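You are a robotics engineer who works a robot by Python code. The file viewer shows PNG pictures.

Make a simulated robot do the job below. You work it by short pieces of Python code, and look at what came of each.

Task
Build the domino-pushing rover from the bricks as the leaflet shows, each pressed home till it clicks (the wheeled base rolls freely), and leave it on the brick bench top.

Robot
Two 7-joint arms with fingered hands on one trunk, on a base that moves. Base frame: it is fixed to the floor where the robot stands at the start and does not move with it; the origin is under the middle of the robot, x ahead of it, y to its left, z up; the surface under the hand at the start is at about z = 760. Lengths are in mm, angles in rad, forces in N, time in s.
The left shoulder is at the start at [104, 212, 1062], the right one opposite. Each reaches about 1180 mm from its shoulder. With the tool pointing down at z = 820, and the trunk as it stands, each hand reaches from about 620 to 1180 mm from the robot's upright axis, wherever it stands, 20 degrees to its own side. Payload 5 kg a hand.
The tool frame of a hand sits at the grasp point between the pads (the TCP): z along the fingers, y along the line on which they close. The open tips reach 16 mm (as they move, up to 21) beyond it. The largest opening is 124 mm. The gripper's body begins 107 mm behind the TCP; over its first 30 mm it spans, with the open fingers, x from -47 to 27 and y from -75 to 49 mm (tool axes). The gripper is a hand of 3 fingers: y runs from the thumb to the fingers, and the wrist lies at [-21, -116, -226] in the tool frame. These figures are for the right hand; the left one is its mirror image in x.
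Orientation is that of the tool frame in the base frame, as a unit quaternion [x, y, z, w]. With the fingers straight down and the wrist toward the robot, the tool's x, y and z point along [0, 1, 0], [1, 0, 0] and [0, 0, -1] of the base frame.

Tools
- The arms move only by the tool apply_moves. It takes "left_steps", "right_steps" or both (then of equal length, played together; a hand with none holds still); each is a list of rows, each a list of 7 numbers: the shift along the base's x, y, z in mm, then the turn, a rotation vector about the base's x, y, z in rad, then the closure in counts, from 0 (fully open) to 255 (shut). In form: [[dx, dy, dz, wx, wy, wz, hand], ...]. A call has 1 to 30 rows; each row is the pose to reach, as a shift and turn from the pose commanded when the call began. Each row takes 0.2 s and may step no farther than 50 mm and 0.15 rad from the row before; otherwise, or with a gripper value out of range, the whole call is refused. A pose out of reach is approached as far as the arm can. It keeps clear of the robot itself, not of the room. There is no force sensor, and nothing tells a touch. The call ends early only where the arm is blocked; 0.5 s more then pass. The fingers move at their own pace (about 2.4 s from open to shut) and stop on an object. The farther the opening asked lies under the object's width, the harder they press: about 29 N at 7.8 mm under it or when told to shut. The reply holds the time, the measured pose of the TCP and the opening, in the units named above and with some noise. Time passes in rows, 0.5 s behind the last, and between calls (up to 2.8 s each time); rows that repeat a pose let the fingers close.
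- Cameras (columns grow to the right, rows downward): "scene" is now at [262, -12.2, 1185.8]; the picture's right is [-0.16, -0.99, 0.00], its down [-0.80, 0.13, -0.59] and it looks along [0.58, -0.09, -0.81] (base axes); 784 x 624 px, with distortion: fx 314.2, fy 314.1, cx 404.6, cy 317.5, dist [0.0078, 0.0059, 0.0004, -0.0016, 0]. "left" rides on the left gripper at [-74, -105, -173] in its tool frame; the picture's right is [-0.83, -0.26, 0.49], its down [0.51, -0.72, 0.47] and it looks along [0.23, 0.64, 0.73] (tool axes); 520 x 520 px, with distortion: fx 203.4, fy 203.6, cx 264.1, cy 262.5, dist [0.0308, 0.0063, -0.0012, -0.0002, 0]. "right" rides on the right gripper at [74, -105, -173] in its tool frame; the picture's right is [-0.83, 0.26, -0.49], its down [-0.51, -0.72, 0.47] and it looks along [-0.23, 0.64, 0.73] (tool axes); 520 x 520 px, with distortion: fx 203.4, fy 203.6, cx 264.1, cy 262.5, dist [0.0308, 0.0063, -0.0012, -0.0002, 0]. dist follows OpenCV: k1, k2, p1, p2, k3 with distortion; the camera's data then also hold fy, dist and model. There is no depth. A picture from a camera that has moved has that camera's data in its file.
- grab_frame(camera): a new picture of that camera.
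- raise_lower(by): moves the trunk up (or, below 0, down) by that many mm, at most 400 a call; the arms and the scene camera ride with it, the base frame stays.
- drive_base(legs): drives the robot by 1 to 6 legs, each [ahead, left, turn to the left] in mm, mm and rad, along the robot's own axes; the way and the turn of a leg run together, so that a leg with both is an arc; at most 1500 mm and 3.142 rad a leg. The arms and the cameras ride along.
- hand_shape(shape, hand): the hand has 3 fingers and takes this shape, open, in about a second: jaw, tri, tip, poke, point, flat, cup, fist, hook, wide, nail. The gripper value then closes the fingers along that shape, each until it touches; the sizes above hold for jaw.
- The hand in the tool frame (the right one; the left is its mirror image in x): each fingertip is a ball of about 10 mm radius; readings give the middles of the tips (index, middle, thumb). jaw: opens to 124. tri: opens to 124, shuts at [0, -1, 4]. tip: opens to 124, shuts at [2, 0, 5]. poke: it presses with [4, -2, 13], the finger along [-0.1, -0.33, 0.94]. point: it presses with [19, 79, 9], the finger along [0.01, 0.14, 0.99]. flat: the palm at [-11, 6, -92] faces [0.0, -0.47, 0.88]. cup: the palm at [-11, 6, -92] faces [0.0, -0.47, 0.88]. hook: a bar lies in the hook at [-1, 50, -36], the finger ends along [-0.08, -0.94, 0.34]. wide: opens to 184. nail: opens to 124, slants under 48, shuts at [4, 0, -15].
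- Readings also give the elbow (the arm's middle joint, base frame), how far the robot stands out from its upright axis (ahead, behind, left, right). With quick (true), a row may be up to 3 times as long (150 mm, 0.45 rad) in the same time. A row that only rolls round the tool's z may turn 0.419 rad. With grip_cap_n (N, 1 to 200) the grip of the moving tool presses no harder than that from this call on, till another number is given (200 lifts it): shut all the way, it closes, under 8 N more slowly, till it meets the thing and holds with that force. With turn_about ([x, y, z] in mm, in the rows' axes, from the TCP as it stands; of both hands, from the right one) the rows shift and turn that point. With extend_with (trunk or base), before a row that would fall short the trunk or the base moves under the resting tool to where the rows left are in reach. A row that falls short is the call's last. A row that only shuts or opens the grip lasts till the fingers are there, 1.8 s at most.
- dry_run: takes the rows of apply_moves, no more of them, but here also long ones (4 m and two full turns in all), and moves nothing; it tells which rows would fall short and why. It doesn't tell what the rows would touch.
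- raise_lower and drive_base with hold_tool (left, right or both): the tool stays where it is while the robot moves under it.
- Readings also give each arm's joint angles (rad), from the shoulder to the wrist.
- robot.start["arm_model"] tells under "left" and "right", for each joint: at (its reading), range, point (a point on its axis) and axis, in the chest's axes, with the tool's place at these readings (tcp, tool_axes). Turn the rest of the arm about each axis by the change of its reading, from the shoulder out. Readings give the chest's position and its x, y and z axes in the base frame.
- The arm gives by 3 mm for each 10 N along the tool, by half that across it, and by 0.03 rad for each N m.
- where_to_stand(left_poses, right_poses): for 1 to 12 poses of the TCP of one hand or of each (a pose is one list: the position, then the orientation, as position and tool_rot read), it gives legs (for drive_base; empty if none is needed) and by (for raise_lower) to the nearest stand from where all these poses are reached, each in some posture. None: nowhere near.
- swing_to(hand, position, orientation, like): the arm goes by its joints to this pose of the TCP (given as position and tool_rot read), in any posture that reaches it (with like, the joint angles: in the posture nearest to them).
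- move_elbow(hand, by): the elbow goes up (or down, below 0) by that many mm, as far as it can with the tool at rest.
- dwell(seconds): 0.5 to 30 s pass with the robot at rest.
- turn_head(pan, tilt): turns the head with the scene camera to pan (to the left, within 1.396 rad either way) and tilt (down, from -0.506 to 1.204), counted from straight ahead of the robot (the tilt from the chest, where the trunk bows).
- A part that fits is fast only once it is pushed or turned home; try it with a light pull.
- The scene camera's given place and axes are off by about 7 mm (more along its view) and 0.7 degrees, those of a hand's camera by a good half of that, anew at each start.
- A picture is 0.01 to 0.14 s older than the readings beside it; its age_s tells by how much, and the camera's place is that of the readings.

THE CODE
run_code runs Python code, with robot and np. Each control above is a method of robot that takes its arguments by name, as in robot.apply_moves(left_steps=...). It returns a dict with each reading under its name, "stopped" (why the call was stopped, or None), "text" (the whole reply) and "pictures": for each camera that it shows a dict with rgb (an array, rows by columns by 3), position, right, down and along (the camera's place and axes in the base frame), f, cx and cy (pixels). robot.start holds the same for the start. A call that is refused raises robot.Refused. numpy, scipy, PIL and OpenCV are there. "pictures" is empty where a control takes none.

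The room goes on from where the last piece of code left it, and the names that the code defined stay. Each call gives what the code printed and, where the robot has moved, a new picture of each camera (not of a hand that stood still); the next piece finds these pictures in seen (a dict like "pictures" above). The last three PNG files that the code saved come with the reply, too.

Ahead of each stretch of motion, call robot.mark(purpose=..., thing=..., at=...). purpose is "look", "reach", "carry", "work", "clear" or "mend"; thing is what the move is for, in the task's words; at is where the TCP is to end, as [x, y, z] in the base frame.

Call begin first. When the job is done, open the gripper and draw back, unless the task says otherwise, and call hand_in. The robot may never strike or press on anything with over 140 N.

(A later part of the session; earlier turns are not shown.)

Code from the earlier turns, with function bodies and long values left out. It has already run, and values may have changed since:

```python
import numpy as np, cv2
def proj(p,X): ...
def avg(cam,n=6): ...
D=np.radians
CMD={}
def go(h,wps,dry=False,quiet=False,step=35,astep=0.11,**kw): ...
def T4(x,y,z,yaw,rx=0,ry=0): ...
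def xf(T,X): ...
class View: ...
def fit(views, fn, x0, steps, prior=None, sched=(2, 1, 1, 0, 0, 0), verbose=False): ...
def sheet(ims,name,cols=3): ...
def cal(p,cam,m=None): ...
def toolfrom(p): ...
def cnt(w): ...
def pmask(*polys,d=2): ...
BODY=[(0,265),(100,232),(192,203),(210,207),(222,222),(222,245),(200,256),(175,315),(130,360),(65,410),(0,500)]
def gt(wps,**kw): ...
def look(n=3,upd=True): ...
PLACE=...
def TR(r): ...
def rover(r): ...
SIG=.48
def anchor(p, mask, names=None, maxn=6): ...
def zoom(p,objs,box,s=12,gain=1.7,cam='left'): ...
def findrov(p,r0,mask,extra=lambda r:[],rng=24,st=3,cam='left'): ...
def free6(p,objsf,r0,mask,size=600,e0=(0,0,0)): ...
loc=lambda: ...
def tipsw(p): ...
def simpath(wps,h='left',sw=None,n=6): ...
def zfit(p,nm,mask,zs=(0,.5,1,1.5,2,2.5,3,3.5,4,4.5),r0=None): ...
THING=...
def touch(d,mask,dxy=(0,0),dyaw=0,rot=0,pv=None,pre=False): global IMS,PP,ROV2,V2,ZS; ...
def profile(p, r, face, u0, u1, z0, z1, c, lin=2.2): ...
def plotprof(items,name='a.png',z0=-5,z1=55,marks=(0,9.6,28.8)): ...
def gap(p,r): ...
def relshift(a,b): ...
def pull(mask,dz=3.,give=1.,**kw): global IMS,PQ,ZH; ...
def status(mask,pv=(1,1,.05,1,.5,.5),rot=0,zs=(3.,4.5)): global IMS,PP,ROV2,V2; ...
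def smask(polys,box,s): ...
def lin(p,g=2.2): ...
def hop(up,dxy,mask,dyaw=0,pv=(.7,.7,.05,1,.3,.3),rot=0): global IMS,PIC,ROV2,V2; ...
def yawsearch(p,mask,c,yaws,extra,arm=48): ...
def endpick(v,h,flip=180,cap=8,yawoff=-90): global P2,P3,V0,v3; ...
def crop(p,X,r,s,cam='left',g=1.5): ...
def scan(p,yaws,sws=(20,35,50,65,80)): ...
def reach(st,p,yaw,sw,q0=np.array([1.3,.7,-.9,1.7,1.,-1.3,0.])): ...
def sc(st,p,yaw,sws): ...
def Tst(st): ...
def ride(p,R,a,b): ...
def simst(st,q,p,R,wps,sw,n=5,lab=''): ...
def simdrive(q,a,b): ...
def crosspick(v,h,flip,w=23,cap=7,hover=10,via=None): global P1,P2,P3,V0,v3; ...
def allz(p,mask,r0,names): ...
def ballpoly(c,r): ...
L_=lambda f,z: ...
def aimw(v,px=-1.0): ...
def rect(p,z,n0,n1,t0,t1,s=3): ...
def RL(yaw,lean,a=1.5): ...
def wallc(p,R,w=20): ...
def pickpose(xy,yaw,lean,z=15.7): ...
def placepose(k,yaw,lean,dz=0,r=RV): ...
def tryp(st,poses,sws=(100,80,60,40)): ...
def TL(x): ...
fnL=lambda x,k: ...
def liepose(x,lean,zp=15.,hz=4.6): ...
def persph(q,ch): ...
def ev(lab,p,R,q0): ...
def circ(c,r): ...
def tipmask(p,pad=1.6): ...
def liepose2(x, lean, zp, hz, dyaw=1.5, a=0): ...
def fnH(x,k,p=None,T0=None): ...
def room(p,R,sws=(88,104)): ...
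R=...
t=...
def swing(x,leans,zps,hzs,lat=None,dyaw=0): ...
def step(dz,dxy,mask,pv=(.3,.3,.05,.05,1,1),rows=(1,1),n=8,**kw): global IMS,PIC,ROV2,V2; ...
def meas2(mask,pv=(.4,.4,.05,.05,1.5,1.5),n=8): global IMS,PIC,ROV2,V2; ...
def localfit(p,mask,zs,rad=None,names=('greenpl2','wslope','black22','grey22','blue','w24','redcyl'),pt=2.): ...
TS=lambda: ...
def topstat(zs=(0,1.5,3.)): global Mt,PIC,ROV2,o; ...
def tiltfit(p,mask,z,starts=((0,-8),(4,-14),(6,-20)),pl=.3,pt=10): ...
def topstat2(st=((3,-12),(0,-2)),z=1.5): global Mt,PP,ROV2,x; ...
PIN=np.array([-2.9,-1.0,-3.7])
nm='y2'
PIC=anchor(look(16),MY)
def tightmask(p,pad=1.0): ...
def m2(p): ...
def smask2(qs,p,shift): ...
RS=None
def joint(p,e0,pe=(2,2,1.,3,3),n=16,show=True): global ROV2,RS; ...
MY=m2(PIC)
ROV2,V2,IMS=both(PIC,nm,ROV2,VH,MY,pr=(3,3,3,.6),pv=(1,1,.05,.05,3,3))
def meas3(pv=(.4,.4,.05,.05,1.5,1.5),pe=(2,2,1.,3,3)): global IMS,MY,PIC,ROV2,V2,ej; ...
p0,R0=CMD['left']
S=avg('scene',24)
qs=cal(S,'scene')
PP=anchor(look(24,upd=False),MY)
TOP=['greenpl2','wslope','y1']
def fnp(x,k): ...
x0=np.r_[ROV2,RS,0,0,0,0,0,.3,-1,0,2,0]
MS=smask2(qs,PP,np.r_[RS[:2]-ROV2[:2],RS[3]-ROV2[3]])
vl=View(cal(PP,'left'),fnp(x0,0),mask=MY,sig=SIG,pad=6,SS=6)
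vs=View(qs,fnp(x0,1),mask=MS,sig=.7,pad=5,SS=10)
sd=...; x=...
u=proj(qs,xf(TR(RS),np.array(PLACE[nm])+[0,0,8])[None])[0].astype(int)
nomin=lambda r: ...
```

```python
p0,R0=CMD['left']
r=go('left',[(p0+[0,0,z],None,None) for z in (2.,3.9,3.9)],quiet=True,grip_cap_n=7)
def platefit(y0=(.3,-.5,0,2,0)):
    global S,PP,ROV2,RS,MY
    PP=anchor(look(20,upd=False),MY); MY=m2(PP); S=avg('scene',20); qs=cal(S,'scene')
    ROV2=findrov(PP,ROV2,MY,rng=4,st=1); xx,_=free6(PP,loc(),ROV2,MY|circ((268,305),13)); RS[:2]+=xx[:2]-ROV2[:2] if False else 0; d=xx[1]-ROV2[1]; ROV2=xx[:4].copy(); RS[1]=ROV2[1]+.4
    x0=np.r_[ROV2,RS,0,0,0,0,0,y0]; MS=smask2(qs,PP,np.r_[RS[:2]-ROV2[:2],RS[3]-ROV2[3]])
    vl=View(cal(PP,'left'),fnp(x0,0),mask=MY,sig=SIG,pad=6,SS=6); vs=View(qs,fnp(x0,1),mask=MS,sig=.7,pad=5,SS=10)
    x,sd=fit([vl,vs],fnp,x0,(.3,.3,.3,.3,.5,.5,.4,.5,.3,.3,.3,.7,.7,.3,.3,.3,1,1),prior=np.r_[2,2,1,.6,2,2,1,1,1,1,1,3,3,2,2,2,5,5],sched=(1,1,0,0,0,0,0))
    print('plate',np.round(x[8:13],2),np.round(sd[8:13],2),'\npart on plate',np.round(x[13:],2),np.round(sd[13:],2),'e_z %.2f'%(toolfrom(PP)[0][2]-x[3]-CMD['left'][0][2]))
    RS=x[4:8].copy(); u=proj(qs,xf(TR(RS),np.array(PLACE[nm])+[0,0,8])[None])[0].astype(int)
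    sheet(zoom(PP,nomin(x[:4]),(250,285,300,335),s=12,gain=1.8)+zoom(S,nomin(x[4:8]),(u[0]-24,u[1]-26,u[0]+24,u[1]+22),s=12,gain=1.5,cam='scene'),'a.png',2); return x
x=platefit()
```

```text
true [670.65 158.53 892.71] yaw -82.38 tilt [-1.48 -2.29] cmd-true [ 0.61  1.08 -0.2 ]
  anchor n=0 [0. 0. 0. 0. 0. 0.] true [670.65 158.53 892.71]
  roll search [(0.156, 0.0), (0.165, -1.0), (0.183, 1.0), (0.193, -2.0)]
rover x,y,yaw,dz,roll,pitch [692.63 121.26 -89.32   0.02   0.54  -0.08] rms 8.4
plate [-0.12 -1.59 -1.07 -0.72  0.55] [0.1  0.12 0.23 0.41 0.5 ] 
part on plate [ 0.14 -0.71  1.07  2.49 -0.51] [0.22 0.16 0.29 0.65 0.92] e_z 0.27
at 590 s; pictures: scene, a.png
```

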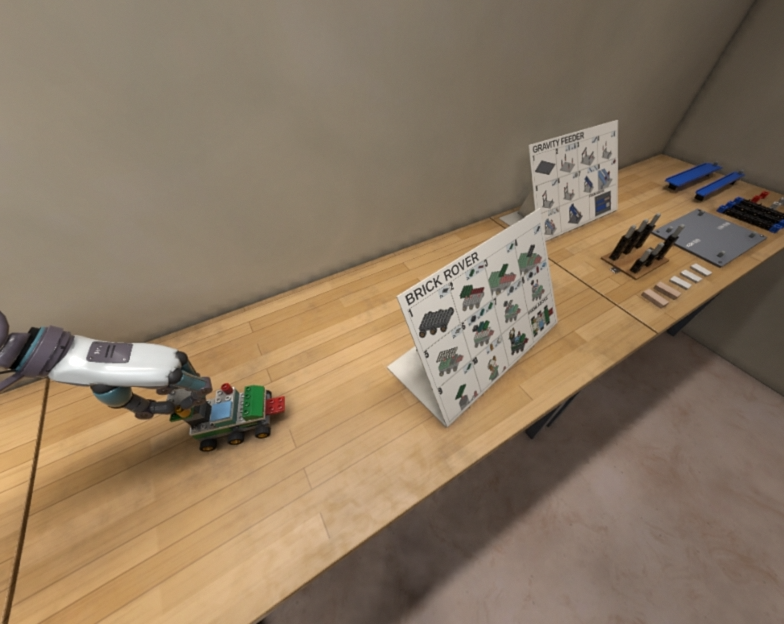

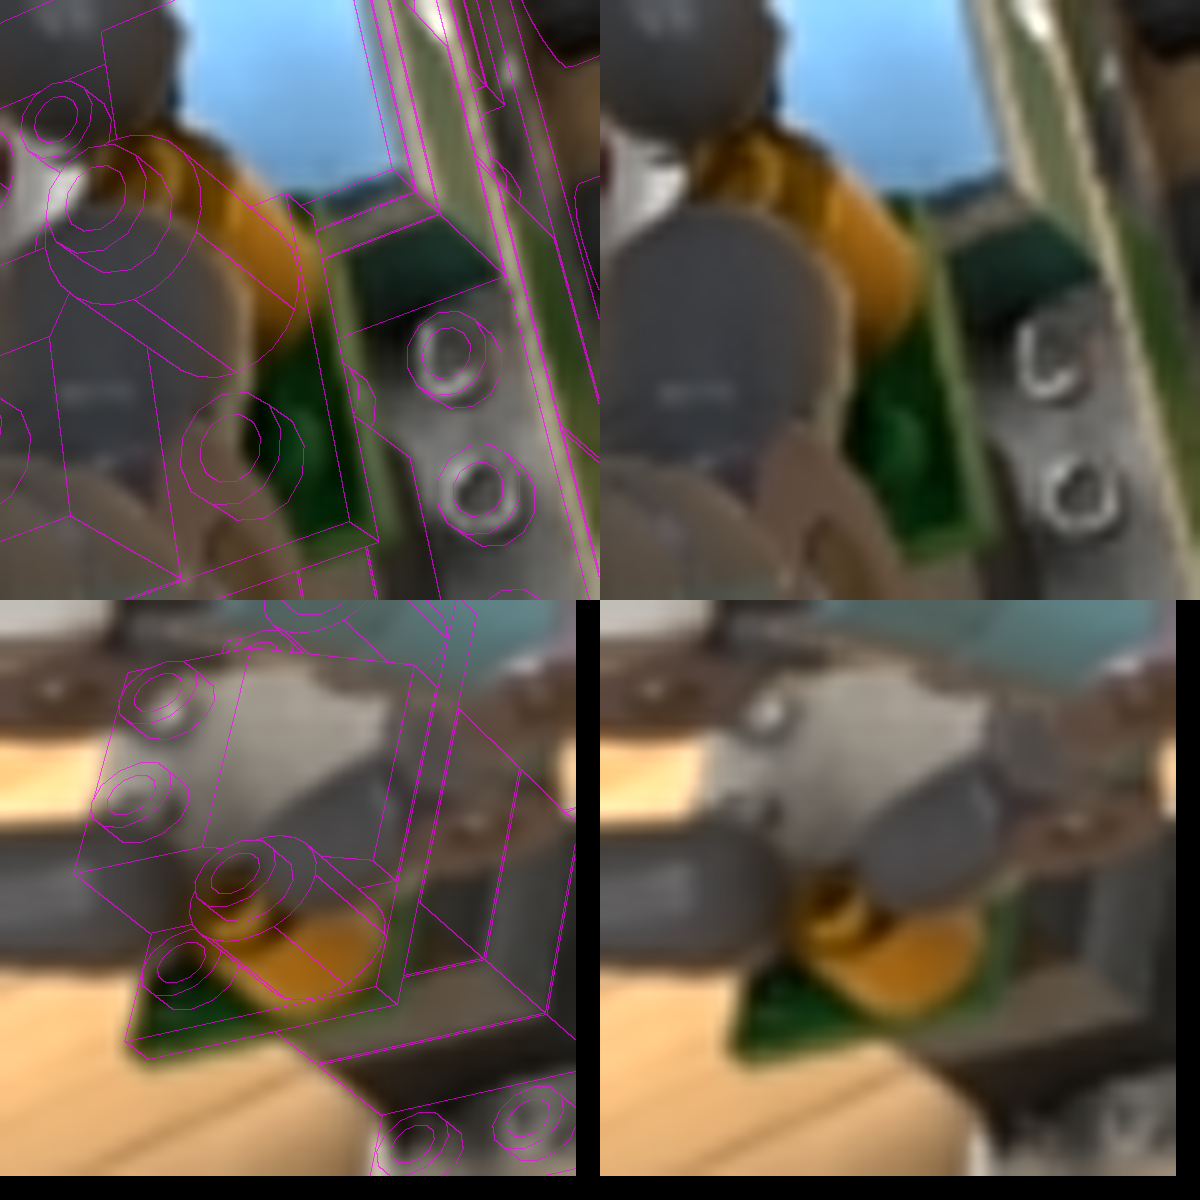

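```python
p0,R0=CMD['left']
robot.mark(purpose='look',thing=THING[nm],at=[660.,159.,915.])
r=go('left',[(p0+[.4,0,.3],None,cnt(21)),(p0+[0,0,9],None,None,9),(p0+[-12,0,22],None,None,16)],quiet=True)
PP=anchor(look(20),MY); Mt=tipmask(PP); S=avg('scene',24); qs=cal(S,'scene')
ROV2=findrov(PP,ROV2,Mt,rng=6,st=1); xx,ii=free6(PP,loc(),ROV2,Mt); ROV2=xx[:4].copy()
sheet(zoom(PP,nomin(ROV2),(225,265,335,375),s=8,gain=2.0),'a.png',2)
RS[1]=ROV2[1]+.4; MS=smask2(qs,PP,np.zeros(3)); f1=lambda x,k:nomin(x); vs=View(qs,f1(RS,0),mask=MS,sig=.7,pad=6,SS=8)
RS,_=fit([vs],f1,RS,(.5,.5,.4,.5),prior=(4,4,3,1.),sched=(1,0,0,0)); print(RS)
sheet(zoom(S,nomin(RS),(160,375,230,445),s=12,gain=1.8,cam='scene'),'b.png',2)
```

```text
true [657.66 158.46 914.06] yaw -82.31 tilt [-1.43 -2.21] cmd-true [1.61 1.14 0.45]
  anchor n=0 [0. 0. 0. 0. 0. 0.] true [657.66 158.46 914.06]
  roll search [(0.17, 0.0), (0.183, -1.0), (0.189, 1.0), (0.207, -2.0)]
rover x,y,yaw,dz,roll,pitch [692.6  121.16 -89.28  -0.13   0.19   0.1 ] rms 9.4
[692.9  121.69 -88.98  -1.76]
at 592 s; pictures: scene, left, a.png, b.png
```

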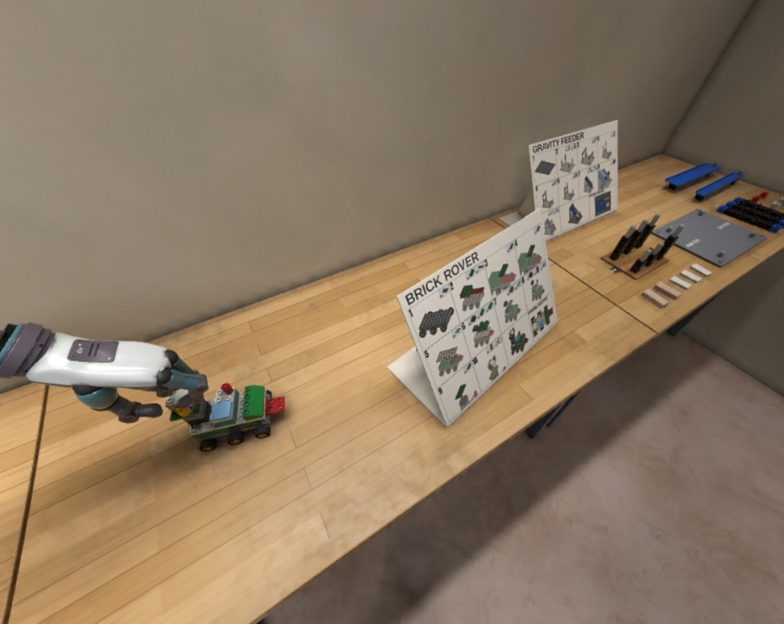

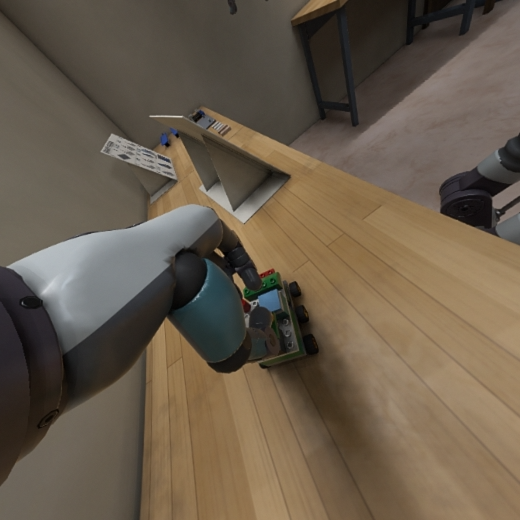

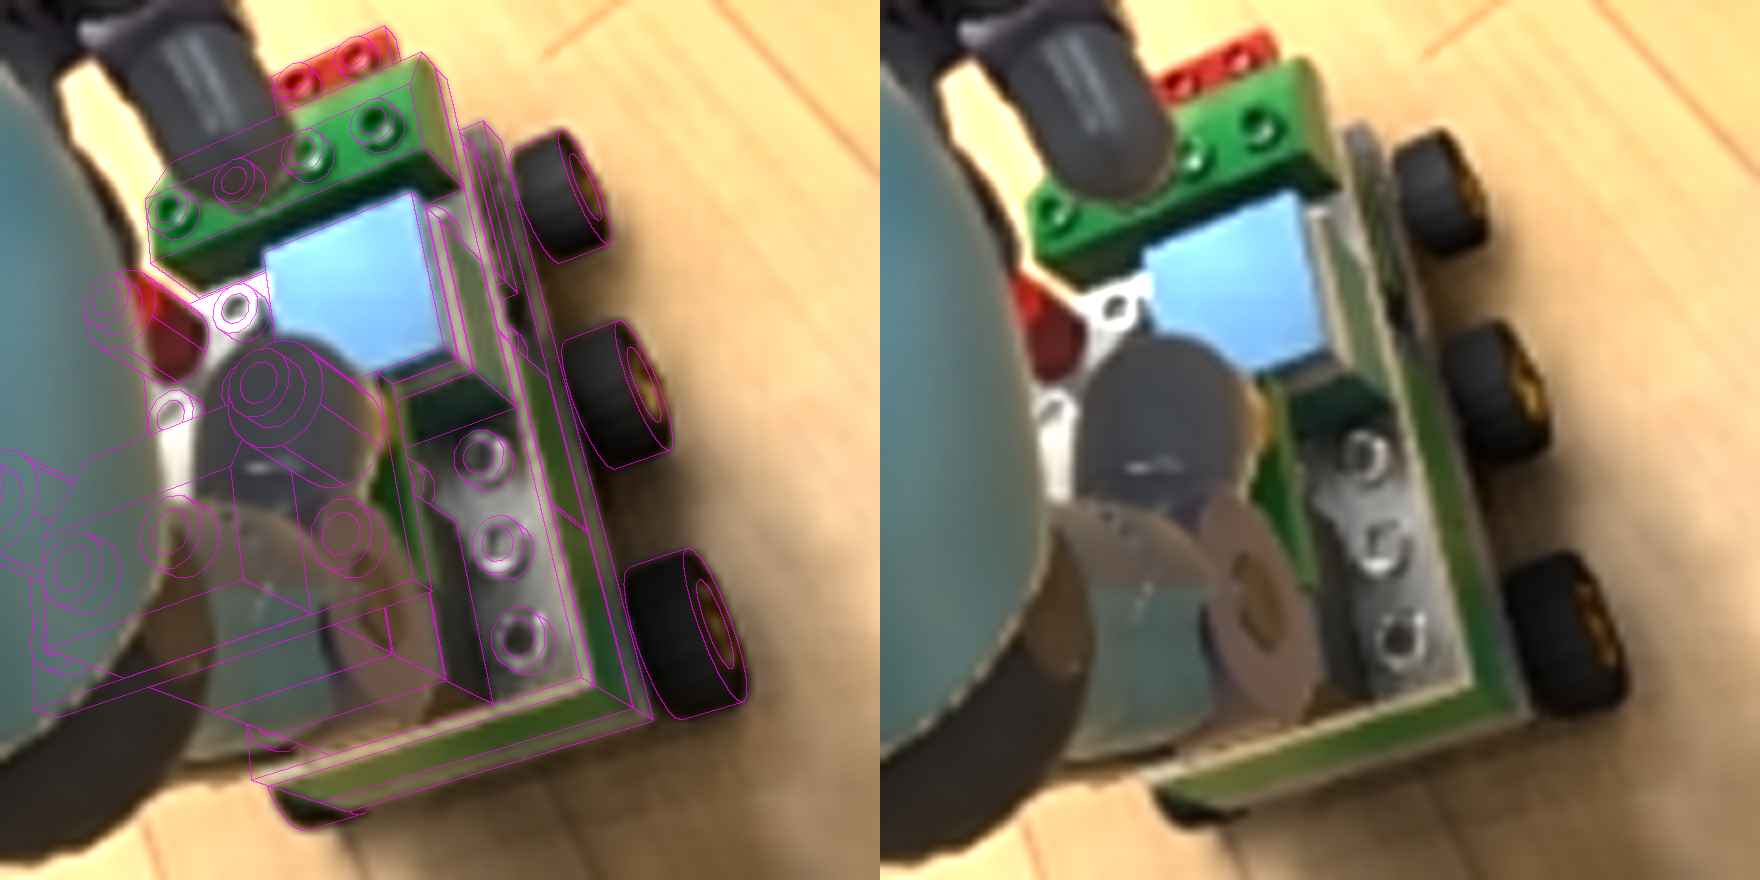

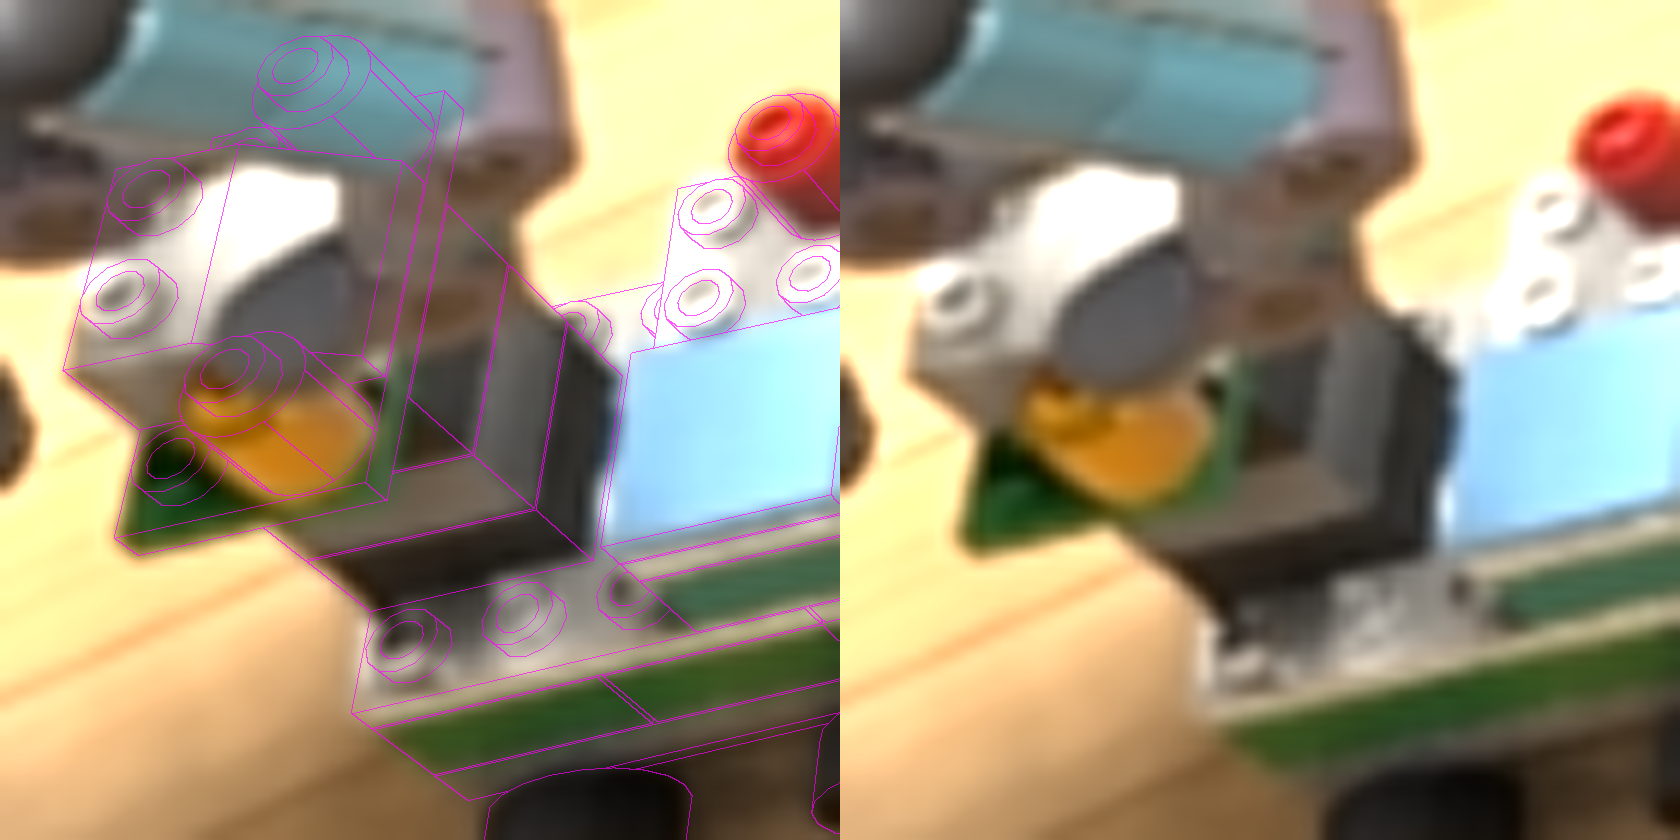

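```python
import inspect
print({k:tuple(np.round(v,1)) for k,v in PLACE.items()}); print(THING); print(ROV2, RS, TOP, nm)
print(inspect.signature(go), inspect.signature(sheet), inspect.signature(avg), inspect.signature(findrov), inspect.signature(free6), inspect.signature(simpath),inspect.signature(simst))
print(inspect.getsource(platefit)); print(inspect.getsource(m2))
from PIL import Image
PP=look(10,upd=False); S=avg('scene',10)
a=Image.fromarray(np.clip(PP['rgb'],0,255).astype(np.uint8)).resize((1040,1040),Image.LANCZOS); a.save('a.png')
b=Image.fromarray(np.clip(S['rgb'],0,255).astype(np.uint8)).resize((1568,1248),Image.LANCZOS); b.save('b.png')
```

```text
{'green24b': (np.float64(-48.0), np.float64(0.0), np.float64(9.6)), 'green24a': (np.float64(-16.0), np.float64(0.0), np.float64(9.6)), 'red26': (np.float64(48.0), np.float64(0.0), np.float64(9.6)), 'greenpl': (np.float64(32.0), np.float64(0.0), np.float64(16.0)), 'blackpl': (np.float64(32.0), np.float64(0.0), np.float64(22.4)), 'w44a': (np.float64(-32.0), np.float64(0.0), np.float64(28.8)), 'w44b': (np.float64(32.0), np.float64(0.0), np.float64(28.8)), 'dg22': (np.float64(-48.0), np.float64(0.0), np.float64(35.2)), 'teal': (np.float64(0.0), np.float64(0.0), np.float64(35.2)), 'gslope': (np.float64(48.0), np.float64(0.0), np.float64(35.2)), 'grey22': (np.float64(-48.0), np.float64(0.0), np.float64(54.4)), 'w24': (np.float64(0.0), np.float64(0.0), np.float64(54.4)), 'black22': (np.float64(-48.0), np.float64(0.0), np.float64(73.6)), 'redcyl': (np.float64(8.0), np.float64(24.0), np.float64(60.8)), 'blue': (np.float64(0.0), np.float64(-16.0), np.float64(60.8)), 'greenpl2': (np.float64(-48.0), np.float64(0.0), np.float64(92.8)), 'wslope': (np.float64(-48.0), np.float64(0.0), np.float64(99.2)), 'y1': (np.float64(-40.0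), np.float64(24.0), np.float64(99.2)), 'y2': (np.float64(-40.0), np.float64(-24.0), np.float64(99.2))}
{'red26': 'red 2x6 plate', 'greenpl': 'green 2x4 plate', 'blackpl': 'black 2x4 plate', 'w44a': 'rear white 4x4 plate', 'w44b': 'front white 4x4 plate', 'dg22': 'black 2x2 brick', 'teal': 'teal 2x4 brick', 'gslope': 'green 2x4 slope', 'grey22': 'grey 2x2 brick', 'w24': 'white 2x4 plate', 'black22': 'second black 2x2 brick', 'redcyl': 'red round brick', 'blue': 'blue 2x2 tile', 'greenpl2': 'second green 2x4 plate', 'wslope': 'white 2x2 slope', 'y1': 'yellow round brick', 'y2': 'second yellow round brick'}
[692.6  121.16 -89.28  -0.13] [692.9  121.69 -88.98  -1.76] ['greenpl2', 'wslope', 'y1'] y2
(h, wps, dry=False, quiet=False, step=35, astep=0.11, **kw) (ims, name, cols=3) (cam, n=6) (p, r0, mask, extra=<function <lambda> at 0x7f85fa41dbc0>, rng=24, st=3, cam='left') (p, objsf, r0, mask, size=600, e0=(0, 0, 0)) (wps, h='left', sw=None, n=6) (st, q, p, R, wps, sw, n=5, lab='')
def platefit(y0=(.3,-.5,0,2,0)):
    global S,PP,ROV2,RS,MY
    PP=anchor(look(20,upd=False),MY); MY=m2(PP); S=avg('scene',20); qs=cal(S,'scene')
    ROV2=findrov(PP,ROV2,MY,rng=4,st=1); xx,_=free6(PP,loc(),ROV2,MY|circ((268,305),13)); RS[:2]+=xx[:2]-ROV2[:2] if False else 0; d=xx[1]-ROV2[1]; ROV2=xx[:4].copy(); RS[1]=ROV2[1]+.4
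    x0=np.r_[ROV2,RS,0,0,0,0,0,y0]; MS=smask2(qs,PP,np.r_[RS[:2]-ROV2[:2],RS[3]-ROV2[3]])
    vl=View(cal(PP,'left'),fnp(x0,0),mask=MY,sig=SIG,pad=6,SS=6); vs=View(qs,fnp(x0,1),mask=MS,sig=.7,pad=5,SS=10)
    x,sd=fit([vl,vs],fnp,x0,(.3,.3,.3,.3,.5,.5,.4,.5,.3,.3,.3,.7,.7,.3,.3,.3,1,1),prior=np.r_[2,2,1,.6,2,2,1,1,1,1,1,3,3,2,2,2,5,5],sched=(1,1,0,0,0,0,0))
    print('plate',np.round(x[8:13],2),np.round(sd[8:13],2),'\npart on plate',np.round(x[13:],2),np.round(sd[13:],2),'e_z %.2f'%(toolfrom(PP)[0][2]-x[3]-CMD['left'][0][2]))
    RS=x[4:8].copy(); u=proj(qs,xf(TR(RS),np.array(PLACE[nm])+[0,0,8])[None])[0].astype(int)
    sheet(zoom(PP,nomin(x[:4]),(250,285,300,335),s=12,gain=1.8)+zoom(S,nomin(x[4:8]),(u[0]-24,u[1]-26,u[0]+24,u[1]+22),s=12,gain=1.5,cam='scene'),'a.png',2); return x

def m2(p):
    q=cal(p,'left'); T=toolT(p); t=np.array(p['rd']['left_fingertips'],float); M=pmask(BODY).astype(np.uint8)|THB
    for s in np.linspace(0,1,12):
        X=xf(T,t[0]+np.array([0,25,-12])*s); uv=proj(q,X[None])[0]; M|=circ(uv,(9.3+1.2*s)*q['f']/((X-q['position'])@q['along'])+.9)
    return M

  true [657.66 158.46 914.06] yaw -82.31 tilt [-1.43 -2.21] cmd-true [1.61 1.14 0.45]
at 592 s; pictures: a.png, b.png
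```

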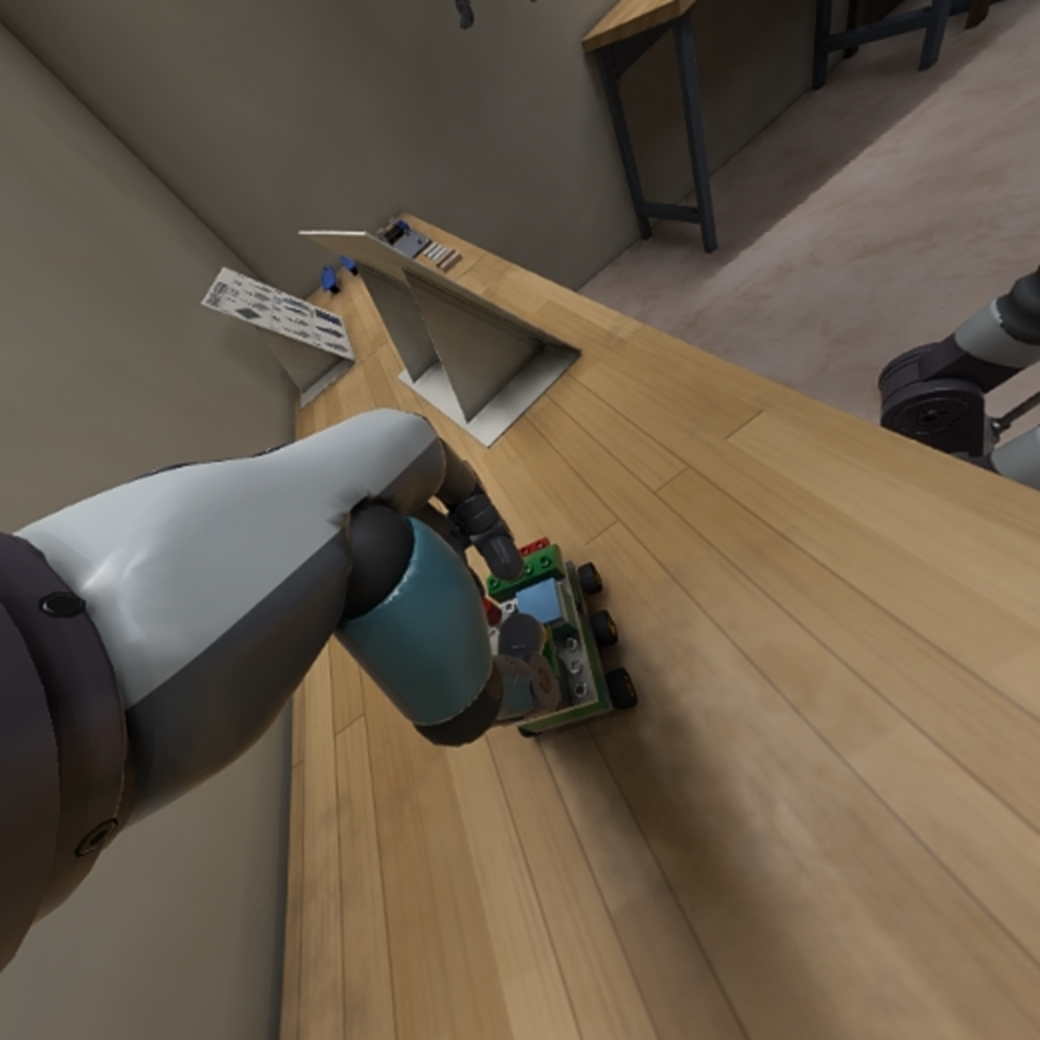

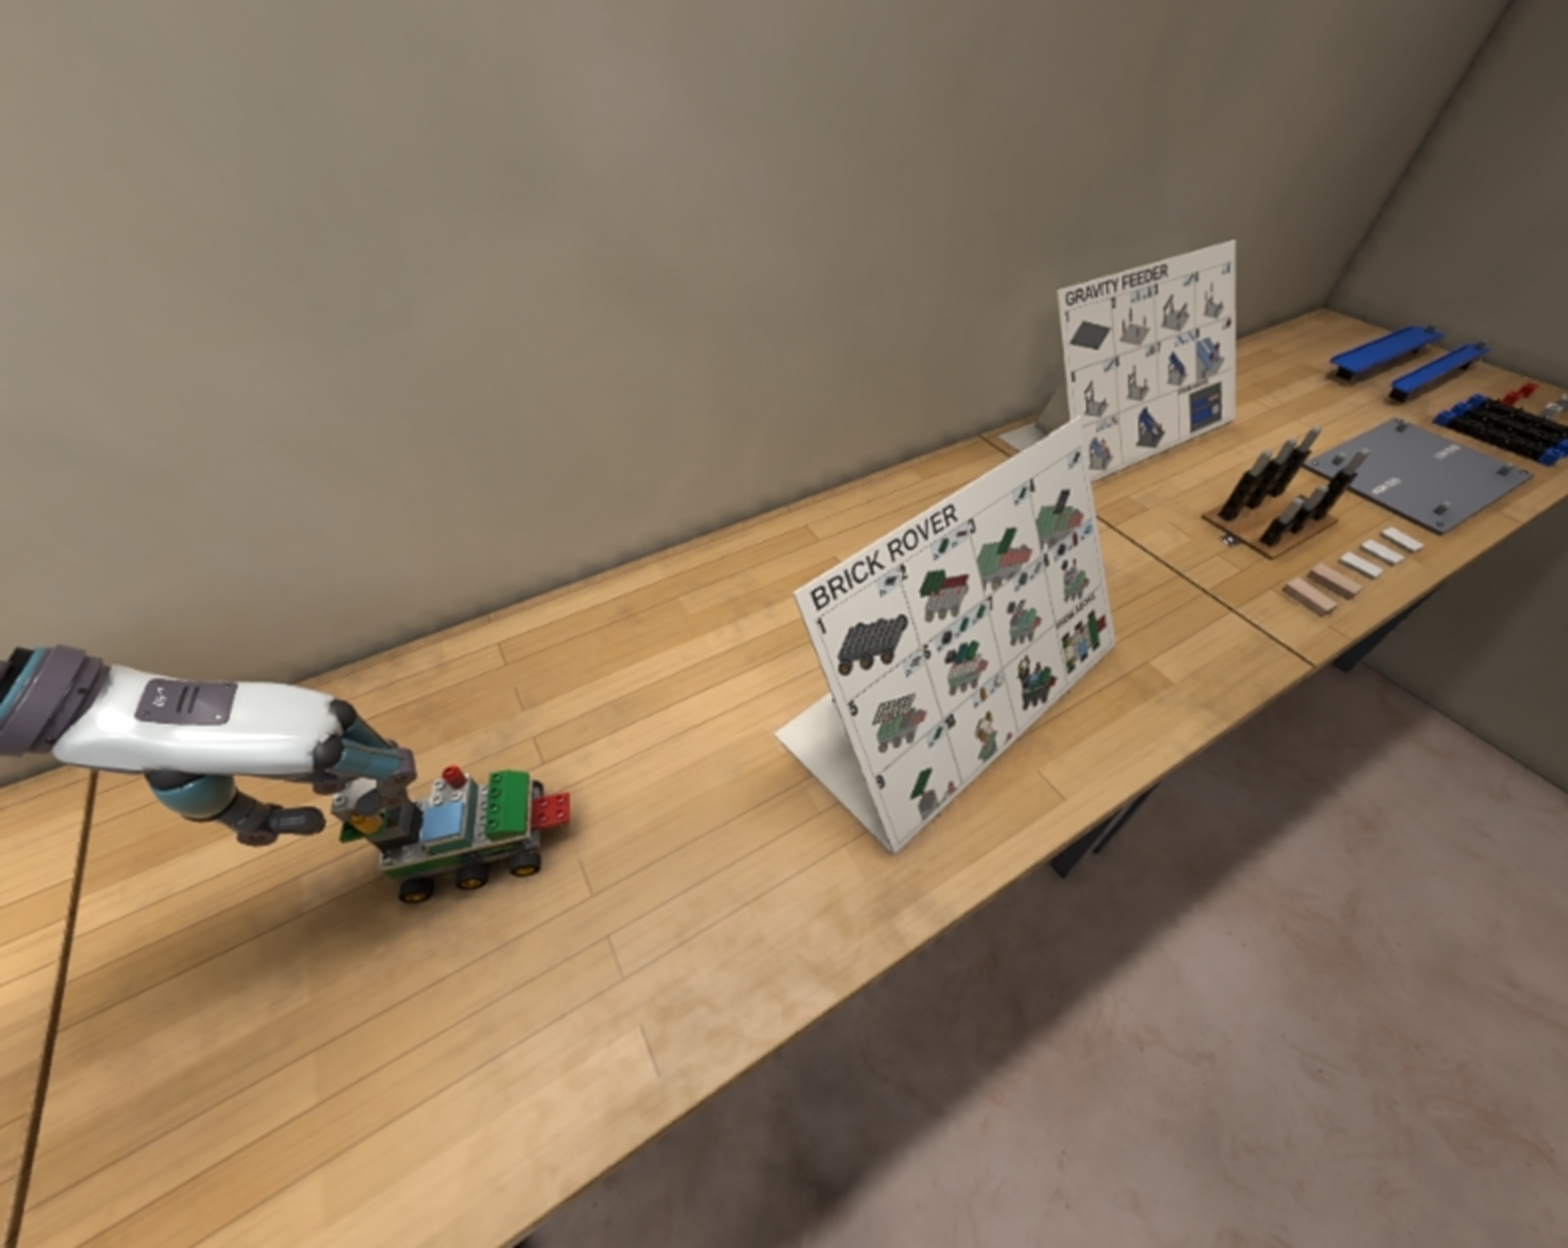

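```python
print('PIN',PIN, 'CMD',CMD['left'][0], CMD.get('left')[1].round(3))
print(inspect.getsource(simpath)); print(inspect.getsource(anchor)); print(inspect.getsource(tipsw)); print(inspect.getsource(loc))
MY=m2(PP); PP=anchor(look(20,upd=False),MY)
r=findrov(PP,ROV2,MY,rng=4,st=1); print(r)
t,R=toolfrom(PP); print('tool',t,R.round(3))
print('seat',xf(TS(),[0,0,0]), 'tips',tipsw(PP)); print(PP['rd']['left_fingertips'],PP['rd'].get('left_opening'))
tg=xf(TS(),[0,0,15.4])-R@np.array([-3.3,-1,-3.7]); print('target',tg)
print([k for k in PP['rd']])
```

```text
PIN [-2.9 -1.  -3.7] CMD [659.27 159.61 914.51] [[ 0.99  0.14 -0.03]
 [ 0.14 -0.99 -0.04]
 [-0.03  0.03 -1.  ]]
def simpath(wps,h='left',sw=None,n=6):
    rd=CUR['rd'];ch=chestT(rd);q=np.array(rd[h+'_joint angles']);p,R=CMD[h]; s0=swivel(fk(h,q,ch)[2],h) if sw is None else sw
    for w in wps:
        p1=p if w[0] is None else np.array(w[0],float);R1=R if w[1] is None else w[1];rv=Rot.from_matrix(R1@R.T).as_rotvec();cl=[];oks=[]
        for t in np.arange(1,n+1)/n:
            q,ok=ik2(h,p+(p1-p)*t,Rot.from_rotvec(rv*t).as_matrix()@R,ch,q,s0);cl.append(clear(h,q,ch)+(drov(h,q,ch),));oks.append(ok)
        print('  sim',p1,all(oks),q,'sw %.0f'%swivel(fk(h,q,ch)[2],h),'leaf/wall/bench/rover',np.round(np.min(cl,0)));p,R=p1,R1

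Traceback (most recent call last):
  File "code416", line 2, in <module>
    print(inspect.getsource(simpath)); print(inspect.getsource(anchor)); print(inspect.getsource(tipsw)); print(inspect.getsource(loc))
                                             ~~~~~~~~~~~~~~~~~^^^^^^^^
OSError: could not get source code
at 592 s; pictures: none, as the robot has not moved
```

```python
MY=m2(PP); PP=anchor(look(20,upd=False),MY)
r=findrov(PP,ROV2,MY,rng=4,st=1); print(r)
t,R=toolfrom(PP); print('tool',t,R.round(3))
print('seat',xf(TS(),[0,0,0]), 'tips',tipsw(PP)); print(PP['rd']['left_fingertips'])
tg=xf(TS(),[0,0,15.4])-R@np.array([-3.3,-1,-3.7]); print('target',tg)
print({k:v for k,v in PP['rd'].items() if 'left' in k})
```

```text
true [657.66 158.46 914.06] yaw -82.31 tilt [-1.43 -2.21] cmd-true [1.61 1.14 0.45]
  anchor n=0 [0. 0. 0. 0. 0. 0.] true [657.66 158.46 914.06]
  roll search [(0.145, 0.0), (0.152, -1.0), (0.167, 1.0), (0.174, -2.0)]
[692.6  121.16 -89.28   0.  ]
tool [657.66 158.46 914.06] [[ 0.99  0.13 -0.03]
 [ 0.13 -0.99 -0.04]
 [-0.03  0.04 -1.  ]]
seat [668.11 160.86 880.76] tips [[656.08 137.36 928.73]
 [652.78 180.25 929.26]]
[[-4.8, 21.2, -13.8], [12.9, -3.4, -56.0], [-2.4, -21.7, -15.9]]
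target [671.42 160.16 892.4 ]
{'left_position': [657.6, 158.0, 914.5], 'left_tool_rot': [0.997, 0.067, -0.014, 0.019], 'left_width': 21.6, 'left_shape': 'nail', 'left_fingertips': [[-4.8, 21.2, -13.8], [12.9, -3.4, -56.0], [-2.4, -21.7, -15.9]], 'left_joint angles': [1.648, 1.925, -1.621, 2.32, 1.983, -0.698, -0.93], 'left_elbow': [379.7, 571.0, 1302.2], "left joints allow a turn about the tool's z of": [2.967, -0.349], 'trunk travel left (down, up)': [-451.0, 113.0]}
at 592 s; pictures: none, as the robot has not moved
```

```python
L=[]
for k,v in list(globals().items()):
    if isinstance(v,dict) and 'rgb' in v and 'rd' in v:
        rd=v['rd']; tt=rd.get('time',rd.get('t',None))
        L.append((tt if tt is not None else -1,k,rd.get('left_position'),rd.get('left_width')))
L.sort(key=lambda t:t[0])
for l in L[-14:]: print(l)
print([k for k in PP['rd'] if 'left' not in k and 'right' not in k])
```

```text
(523.4, 'qL', [610.6, -97.8, 765.0], 8.3)
(529.6, 'PG', [607.5, -92.3, 771.0], 7.6)
(533.5, 'PH', [607.6, -92.4, 785.8], 7.8)
(560.3, 'PA', [714.5, 165.2, 894.0], 7.6)
(562.1, 'PQ', [714.7, 165.7, 895.6], 7.2)
(566.9, 'PR', [745.8, 190.8, 944.1], 21.5)
(568.8, 'PD', [848.6, -117.8, 945.3], 21.5)
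(572.6, 'P1', [1130.2, -385.0, 787.8], 21.5)
(574.4, 'P2', [1129.1, -384.4, 770.5], 21.5)
(576.0, 'P3', [1129.4, -384.2, 772.0], 6.1)
(577.3, 'P4', [1128.1, -385.4, 784.4], 5.6)
(579.8, 'P5', [958.0, -185.2, 798.9], 5.6)
(588.4, 'PIC', [671.7, 157.9, 891.5], 7.6)
(592.0, 'PP', [657.6, 158.0, 914.5], 21.6)
['stopped', 'text', 't', 'robot x, y, heading', 'stands out', 'chest position', 'chest axes', 'head pan, tilt', 'pictures', 'cmd']
at 592 s; pictures: none, as the robot has not moved
```

```python
t,R=toolfrom(PP); RP=R.copy()
tg=xf(TS(),[0,0,15.4])-R@np.array([-3.3,-1,-3.7])
robot.mark(purpose='reach',thing=THING[nm],at=[float(v) for v in tg])
gt([(tg+[-4.5,0,9],None,None,14),(tg+[-.8,0,.5],None,None,8)],quiet=True)
PP=look(20); MY=m2(PP)
r=findrov(PP,ROV2,MY,rng=6,st=1); print(r)
S=avg('scene',20)
sheet(zoom(PP,nomin(r),(240,270,320,350),s=8,gain=1.8),'a.png',2)
```

```text
true [670.51 160.43 892.8 ] yaw -82.32 tilt [-1.49 -2.23] cmd-true [1.71 0.87 0.54]
  roll search [(0.158, 0.0), (0.172, -1.0), (0.181, 1.0), (0.201, -2.0)]
[692.6  121.16 -89.28   0.  ]
at 593 s; pictures: scene, left, a.png
```

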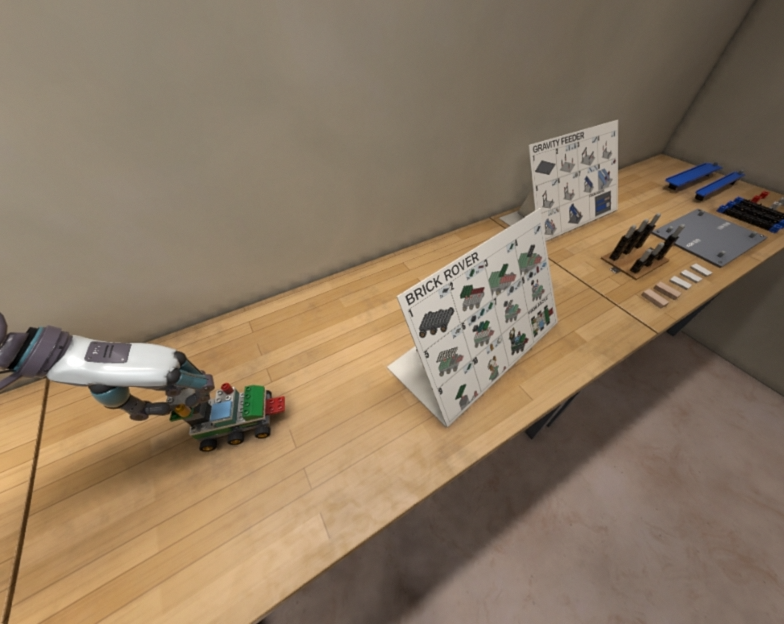

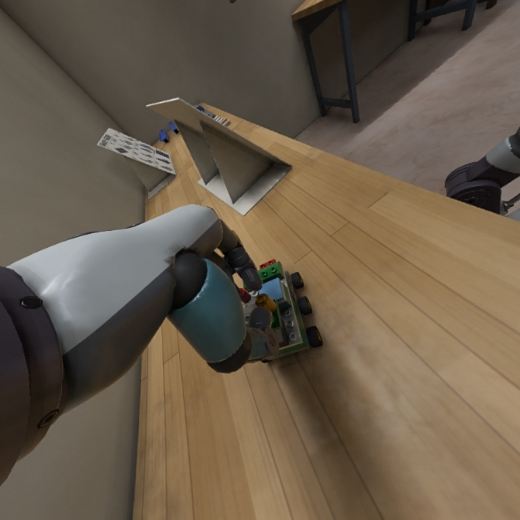

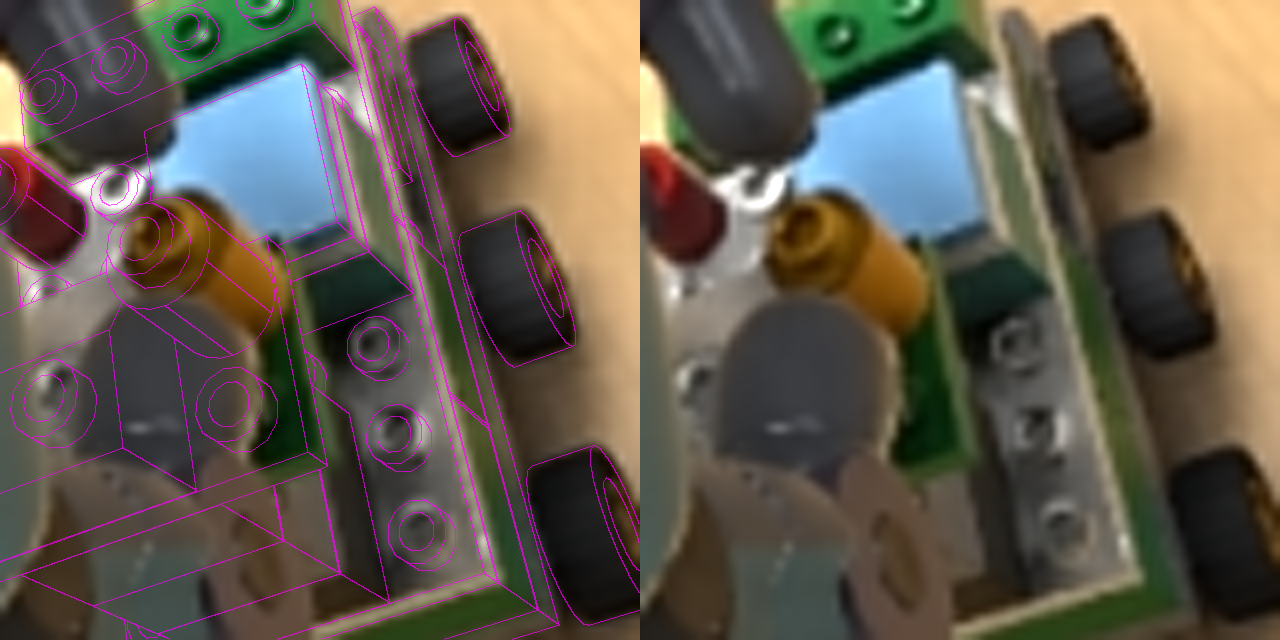

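```python
MT=tipmask(PP,1.2)
import cv2
def showmask(p,M,box,s=10):
    x0,y0,x1,y1=box; I=np.clip(np.asarray(p['rgb'],np.float32)[y0:y1,x0:x1]*1.6,0,255); I=cv2.resize(I,None,fx=s,fy=s,interpolation=cv2.INTER_CUBIC)
    m=cv2.resize(M[y0:y1,x0:x1].astype(np.uint8),None,fx=s,fy=s,interpolation=cv2.INTER_NEAREST)>0
    I[m]=I[m]*.6+np.array([0,0,100]); return np.clip(I,0,255).astype(np.uint8)
MM=pmask(BODY).astype(np.uint8)|circ((260.7,318.2),12.3)|circ((251,280),11.8)|pmask([(235,322),(250,328),(272,322),(281,345),(275,362),(235,362)]).astype(np.uint8)|pmask([(236,262),(252,258),(262,277),(243,286)]).astype(np.uint8)
xx,_=free6(PP,loc(),ROV2,MM|circ((268,305),13)); print(xx)
ROV2=xx[:4].copy()
x,ims=tiltfit(PP,MM,.5,starts=((0,0),(5,5),(8,0),(0,8)))
sheet(ims+[showmask(PP,MM,(240,270,300,340),9)],'a.png',3)
```

```text
rover x,y,yaw,dz,roll,pitch [691.87 121.53 -89.18   0.8    0.21   0.15] rms 8.4
[691.87 121.53 -89.18   0.8    0.21   0.15]
   x,y,rx,ry,z [ 0.28 -0.58  3.81  1.61 -0.9 ] [0.26 0.2  0.73 1.   0.47] 0.312
   x,y,rx,ry,z [ 0.24 -0.59  3.81  1.7  -0.9 ] [0.26 0.2  0.77 0.98 0.46] 0.312
   x,y,rx,ry,z [ 0.23 -0.58  3.94  1.65 -0.85] [0.25 0.21 0.76 1.06 0.5 ] 0.313
   x,y,rx,ry,z [ 0.25 -0.56  3.44  2.39 -1.17] [0.26 0.21 0.79 1.01 0.43] 0.315
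at 593 s; pictures: none, as the robot has not moved
```

View /workdir/runs/start0/a.png

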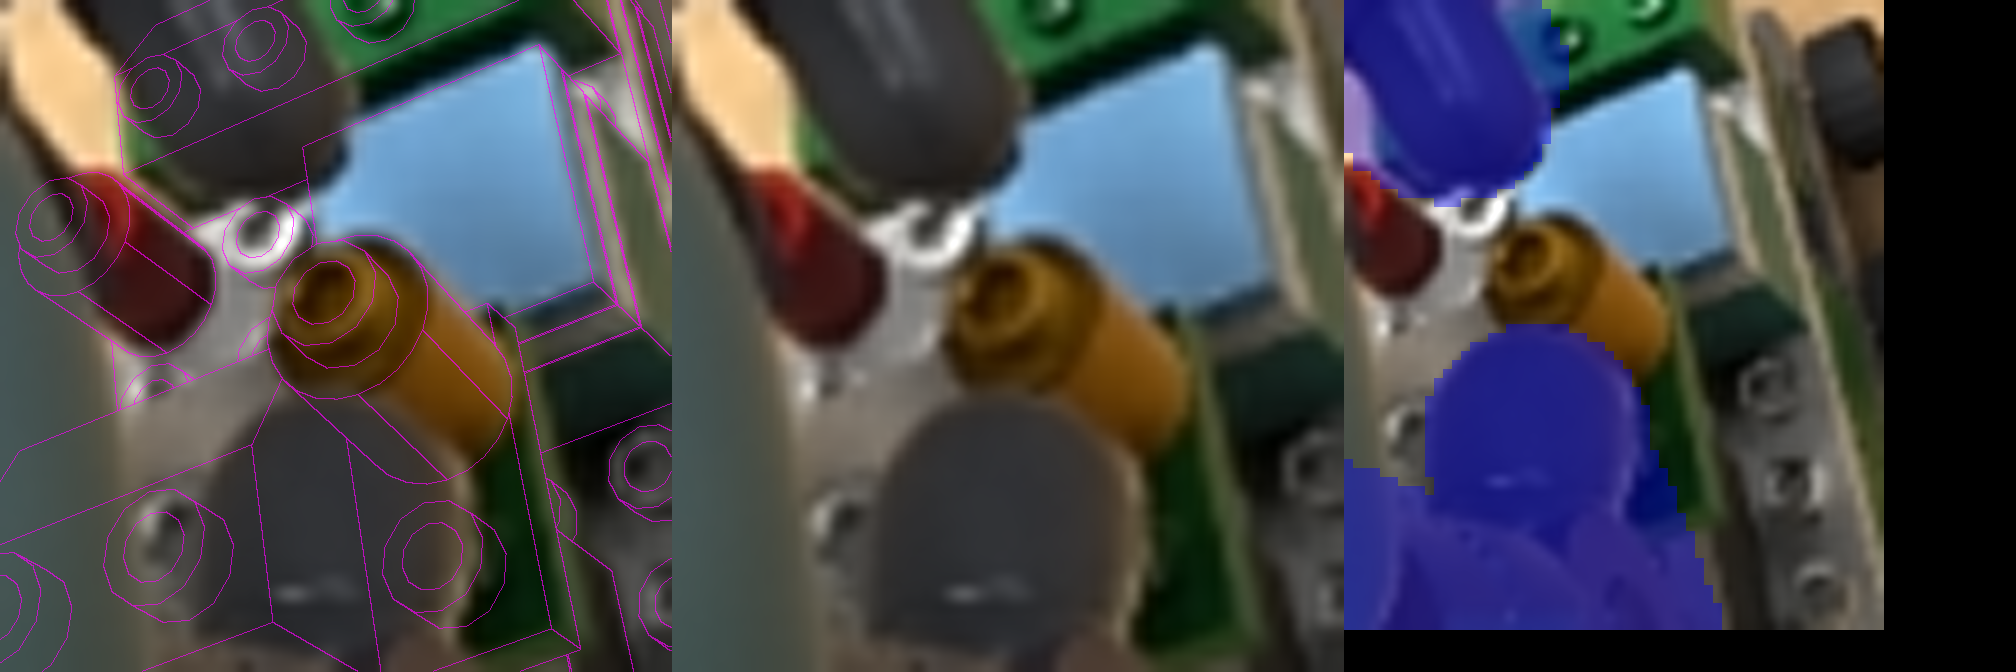

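```python
qs=cal(S,'scene'); RS=np.r_[ROV2[:2]+[.5,.4],RS[2:]]
x0=np.r_[ROV2,RS,0,0,0,0,0,.3,-.5,0,2,0]; MS=smask2(qs,PP,np.r_[RS[:2]-ROV2[:2],RS[3]-ROV2[3]])
vl=View(cal(PP,'left'),fnp(x0,0),mask=MM,sig=SIG,pad=6,SS=6); vs=View(qs,fnp(x0,1),mask=MS,sig=.7,pad=5,SS=10)
x,sd=fit([vl,vs],fnp,x0,(.3,.3,.3,.3,.5,.5,.4,.5,.3,.3,.3,.7,.7,.3,.3,.3,1,1),prior=np.r_[2,2,1,1,2,2,1,1,1,1,1,3,3,1,1,2,5,5],sched=(1,1,0,0,0,0,0))
print(np.round(x[:8],2)); print('plate',np.round(x[8:13],2),np.round(sd[8:13],2),'\npart on plate',np.round(x[13:],2),np.round(sd[13:],2))
u=proj(qs,xf(TR(x[4:8]),np.array(PLACE[nm])+[0,0,0])[None])[0].astype(int)
sheet(zoom(PP,nomin(x[:4]),(245,285,305,345),s=11,gain=2)+zoom(S,nomin(x[4:8]),(u[0]-20,u[1]-26,u[0]+34,u[1]+28),s=12,gain=1.7,cam='scene'),'b.png',2)
```

```text
Traceback (most recent call last):
  File "code421", line 2, in <module>
    x0=np.r_[ROV2,RS,0,0,0,0,0,.3,-.5,0,2,0]; MS=smask2(qs,PP,np.r_[RS[:2]-ROV2[:2],RS[3]-ROV2[3]])
                                                 ~~~~~~^^^^^^^^^^^^^^^^^^^^^^^^^^^^^^^^^^^^^^^^^^^^
  File "code406", line 8, in smask2
    T=toolT(p); t=np.array(p['rd']['left_fingertips'],float); M=np.zeros((624,784),np.uint8)
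ValueError: matmul: Input operand 1 has a mismatch in its core dimension 0, with gufunc signature (n?,k),(k,m?)->(n?,m?) (size 520 is different from 3)
at 593 s; pictures: none, as the robot has not moved
```

```python
import types
def users(name):
    out=[]
    for k,v in list(globals().items()):
        if isinstance(v,types.FunctionType):
            def nms(c):
                s=set(c.co_names)
                for cc in c.co_consts:
                    if isinstance(cc,types.CodeType): s|=nms(cc)
                return s
            if name in nms(v.__code__): out.append(k)
    return out
for n in ['MT','MM','L','RP','a','b','tg','r','R','t','xx','x','u','ims','showmask']: print(n,users(n))
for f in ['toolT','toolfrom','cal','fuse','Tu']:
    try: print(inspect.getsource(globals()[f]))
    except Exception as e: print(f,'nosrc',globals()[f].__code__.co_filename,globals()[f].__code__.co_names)
import os; print(os.getcwd(),os.listdir('.'))
```

```text
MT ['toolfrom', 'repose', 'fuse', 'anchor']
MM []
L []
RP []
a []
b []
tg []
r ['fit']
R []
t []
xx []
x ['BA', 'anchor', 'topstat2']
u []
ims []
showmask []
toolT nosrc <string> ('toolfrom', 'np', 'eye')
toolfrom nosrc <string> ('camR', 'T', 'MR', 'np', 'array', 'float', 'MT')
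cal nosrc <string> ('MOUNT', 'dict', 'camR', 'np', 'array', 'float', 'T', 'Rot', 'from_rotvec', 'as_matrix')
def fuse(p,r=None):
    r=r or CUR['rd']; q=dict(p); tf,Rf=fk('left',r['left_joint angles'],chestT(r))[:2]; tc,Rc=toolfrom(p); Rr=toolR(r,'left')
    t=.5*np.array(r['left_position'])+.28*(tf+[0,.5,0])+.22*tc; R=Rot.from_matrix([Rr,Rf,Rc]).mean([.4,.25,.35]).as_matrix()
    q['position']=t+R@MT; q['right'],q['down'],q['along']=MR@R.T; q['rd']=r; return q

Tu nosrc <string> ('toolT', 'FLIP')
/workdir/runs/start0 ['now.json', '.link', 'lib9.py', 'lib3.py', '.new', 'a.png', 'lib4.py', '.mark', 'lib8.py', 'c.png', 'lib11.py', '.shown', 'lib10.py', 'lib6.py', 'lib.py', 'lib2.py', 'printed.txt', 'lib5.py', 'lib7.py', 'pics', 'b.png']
at 593 s; pictures: none, as the robot has not moved
```

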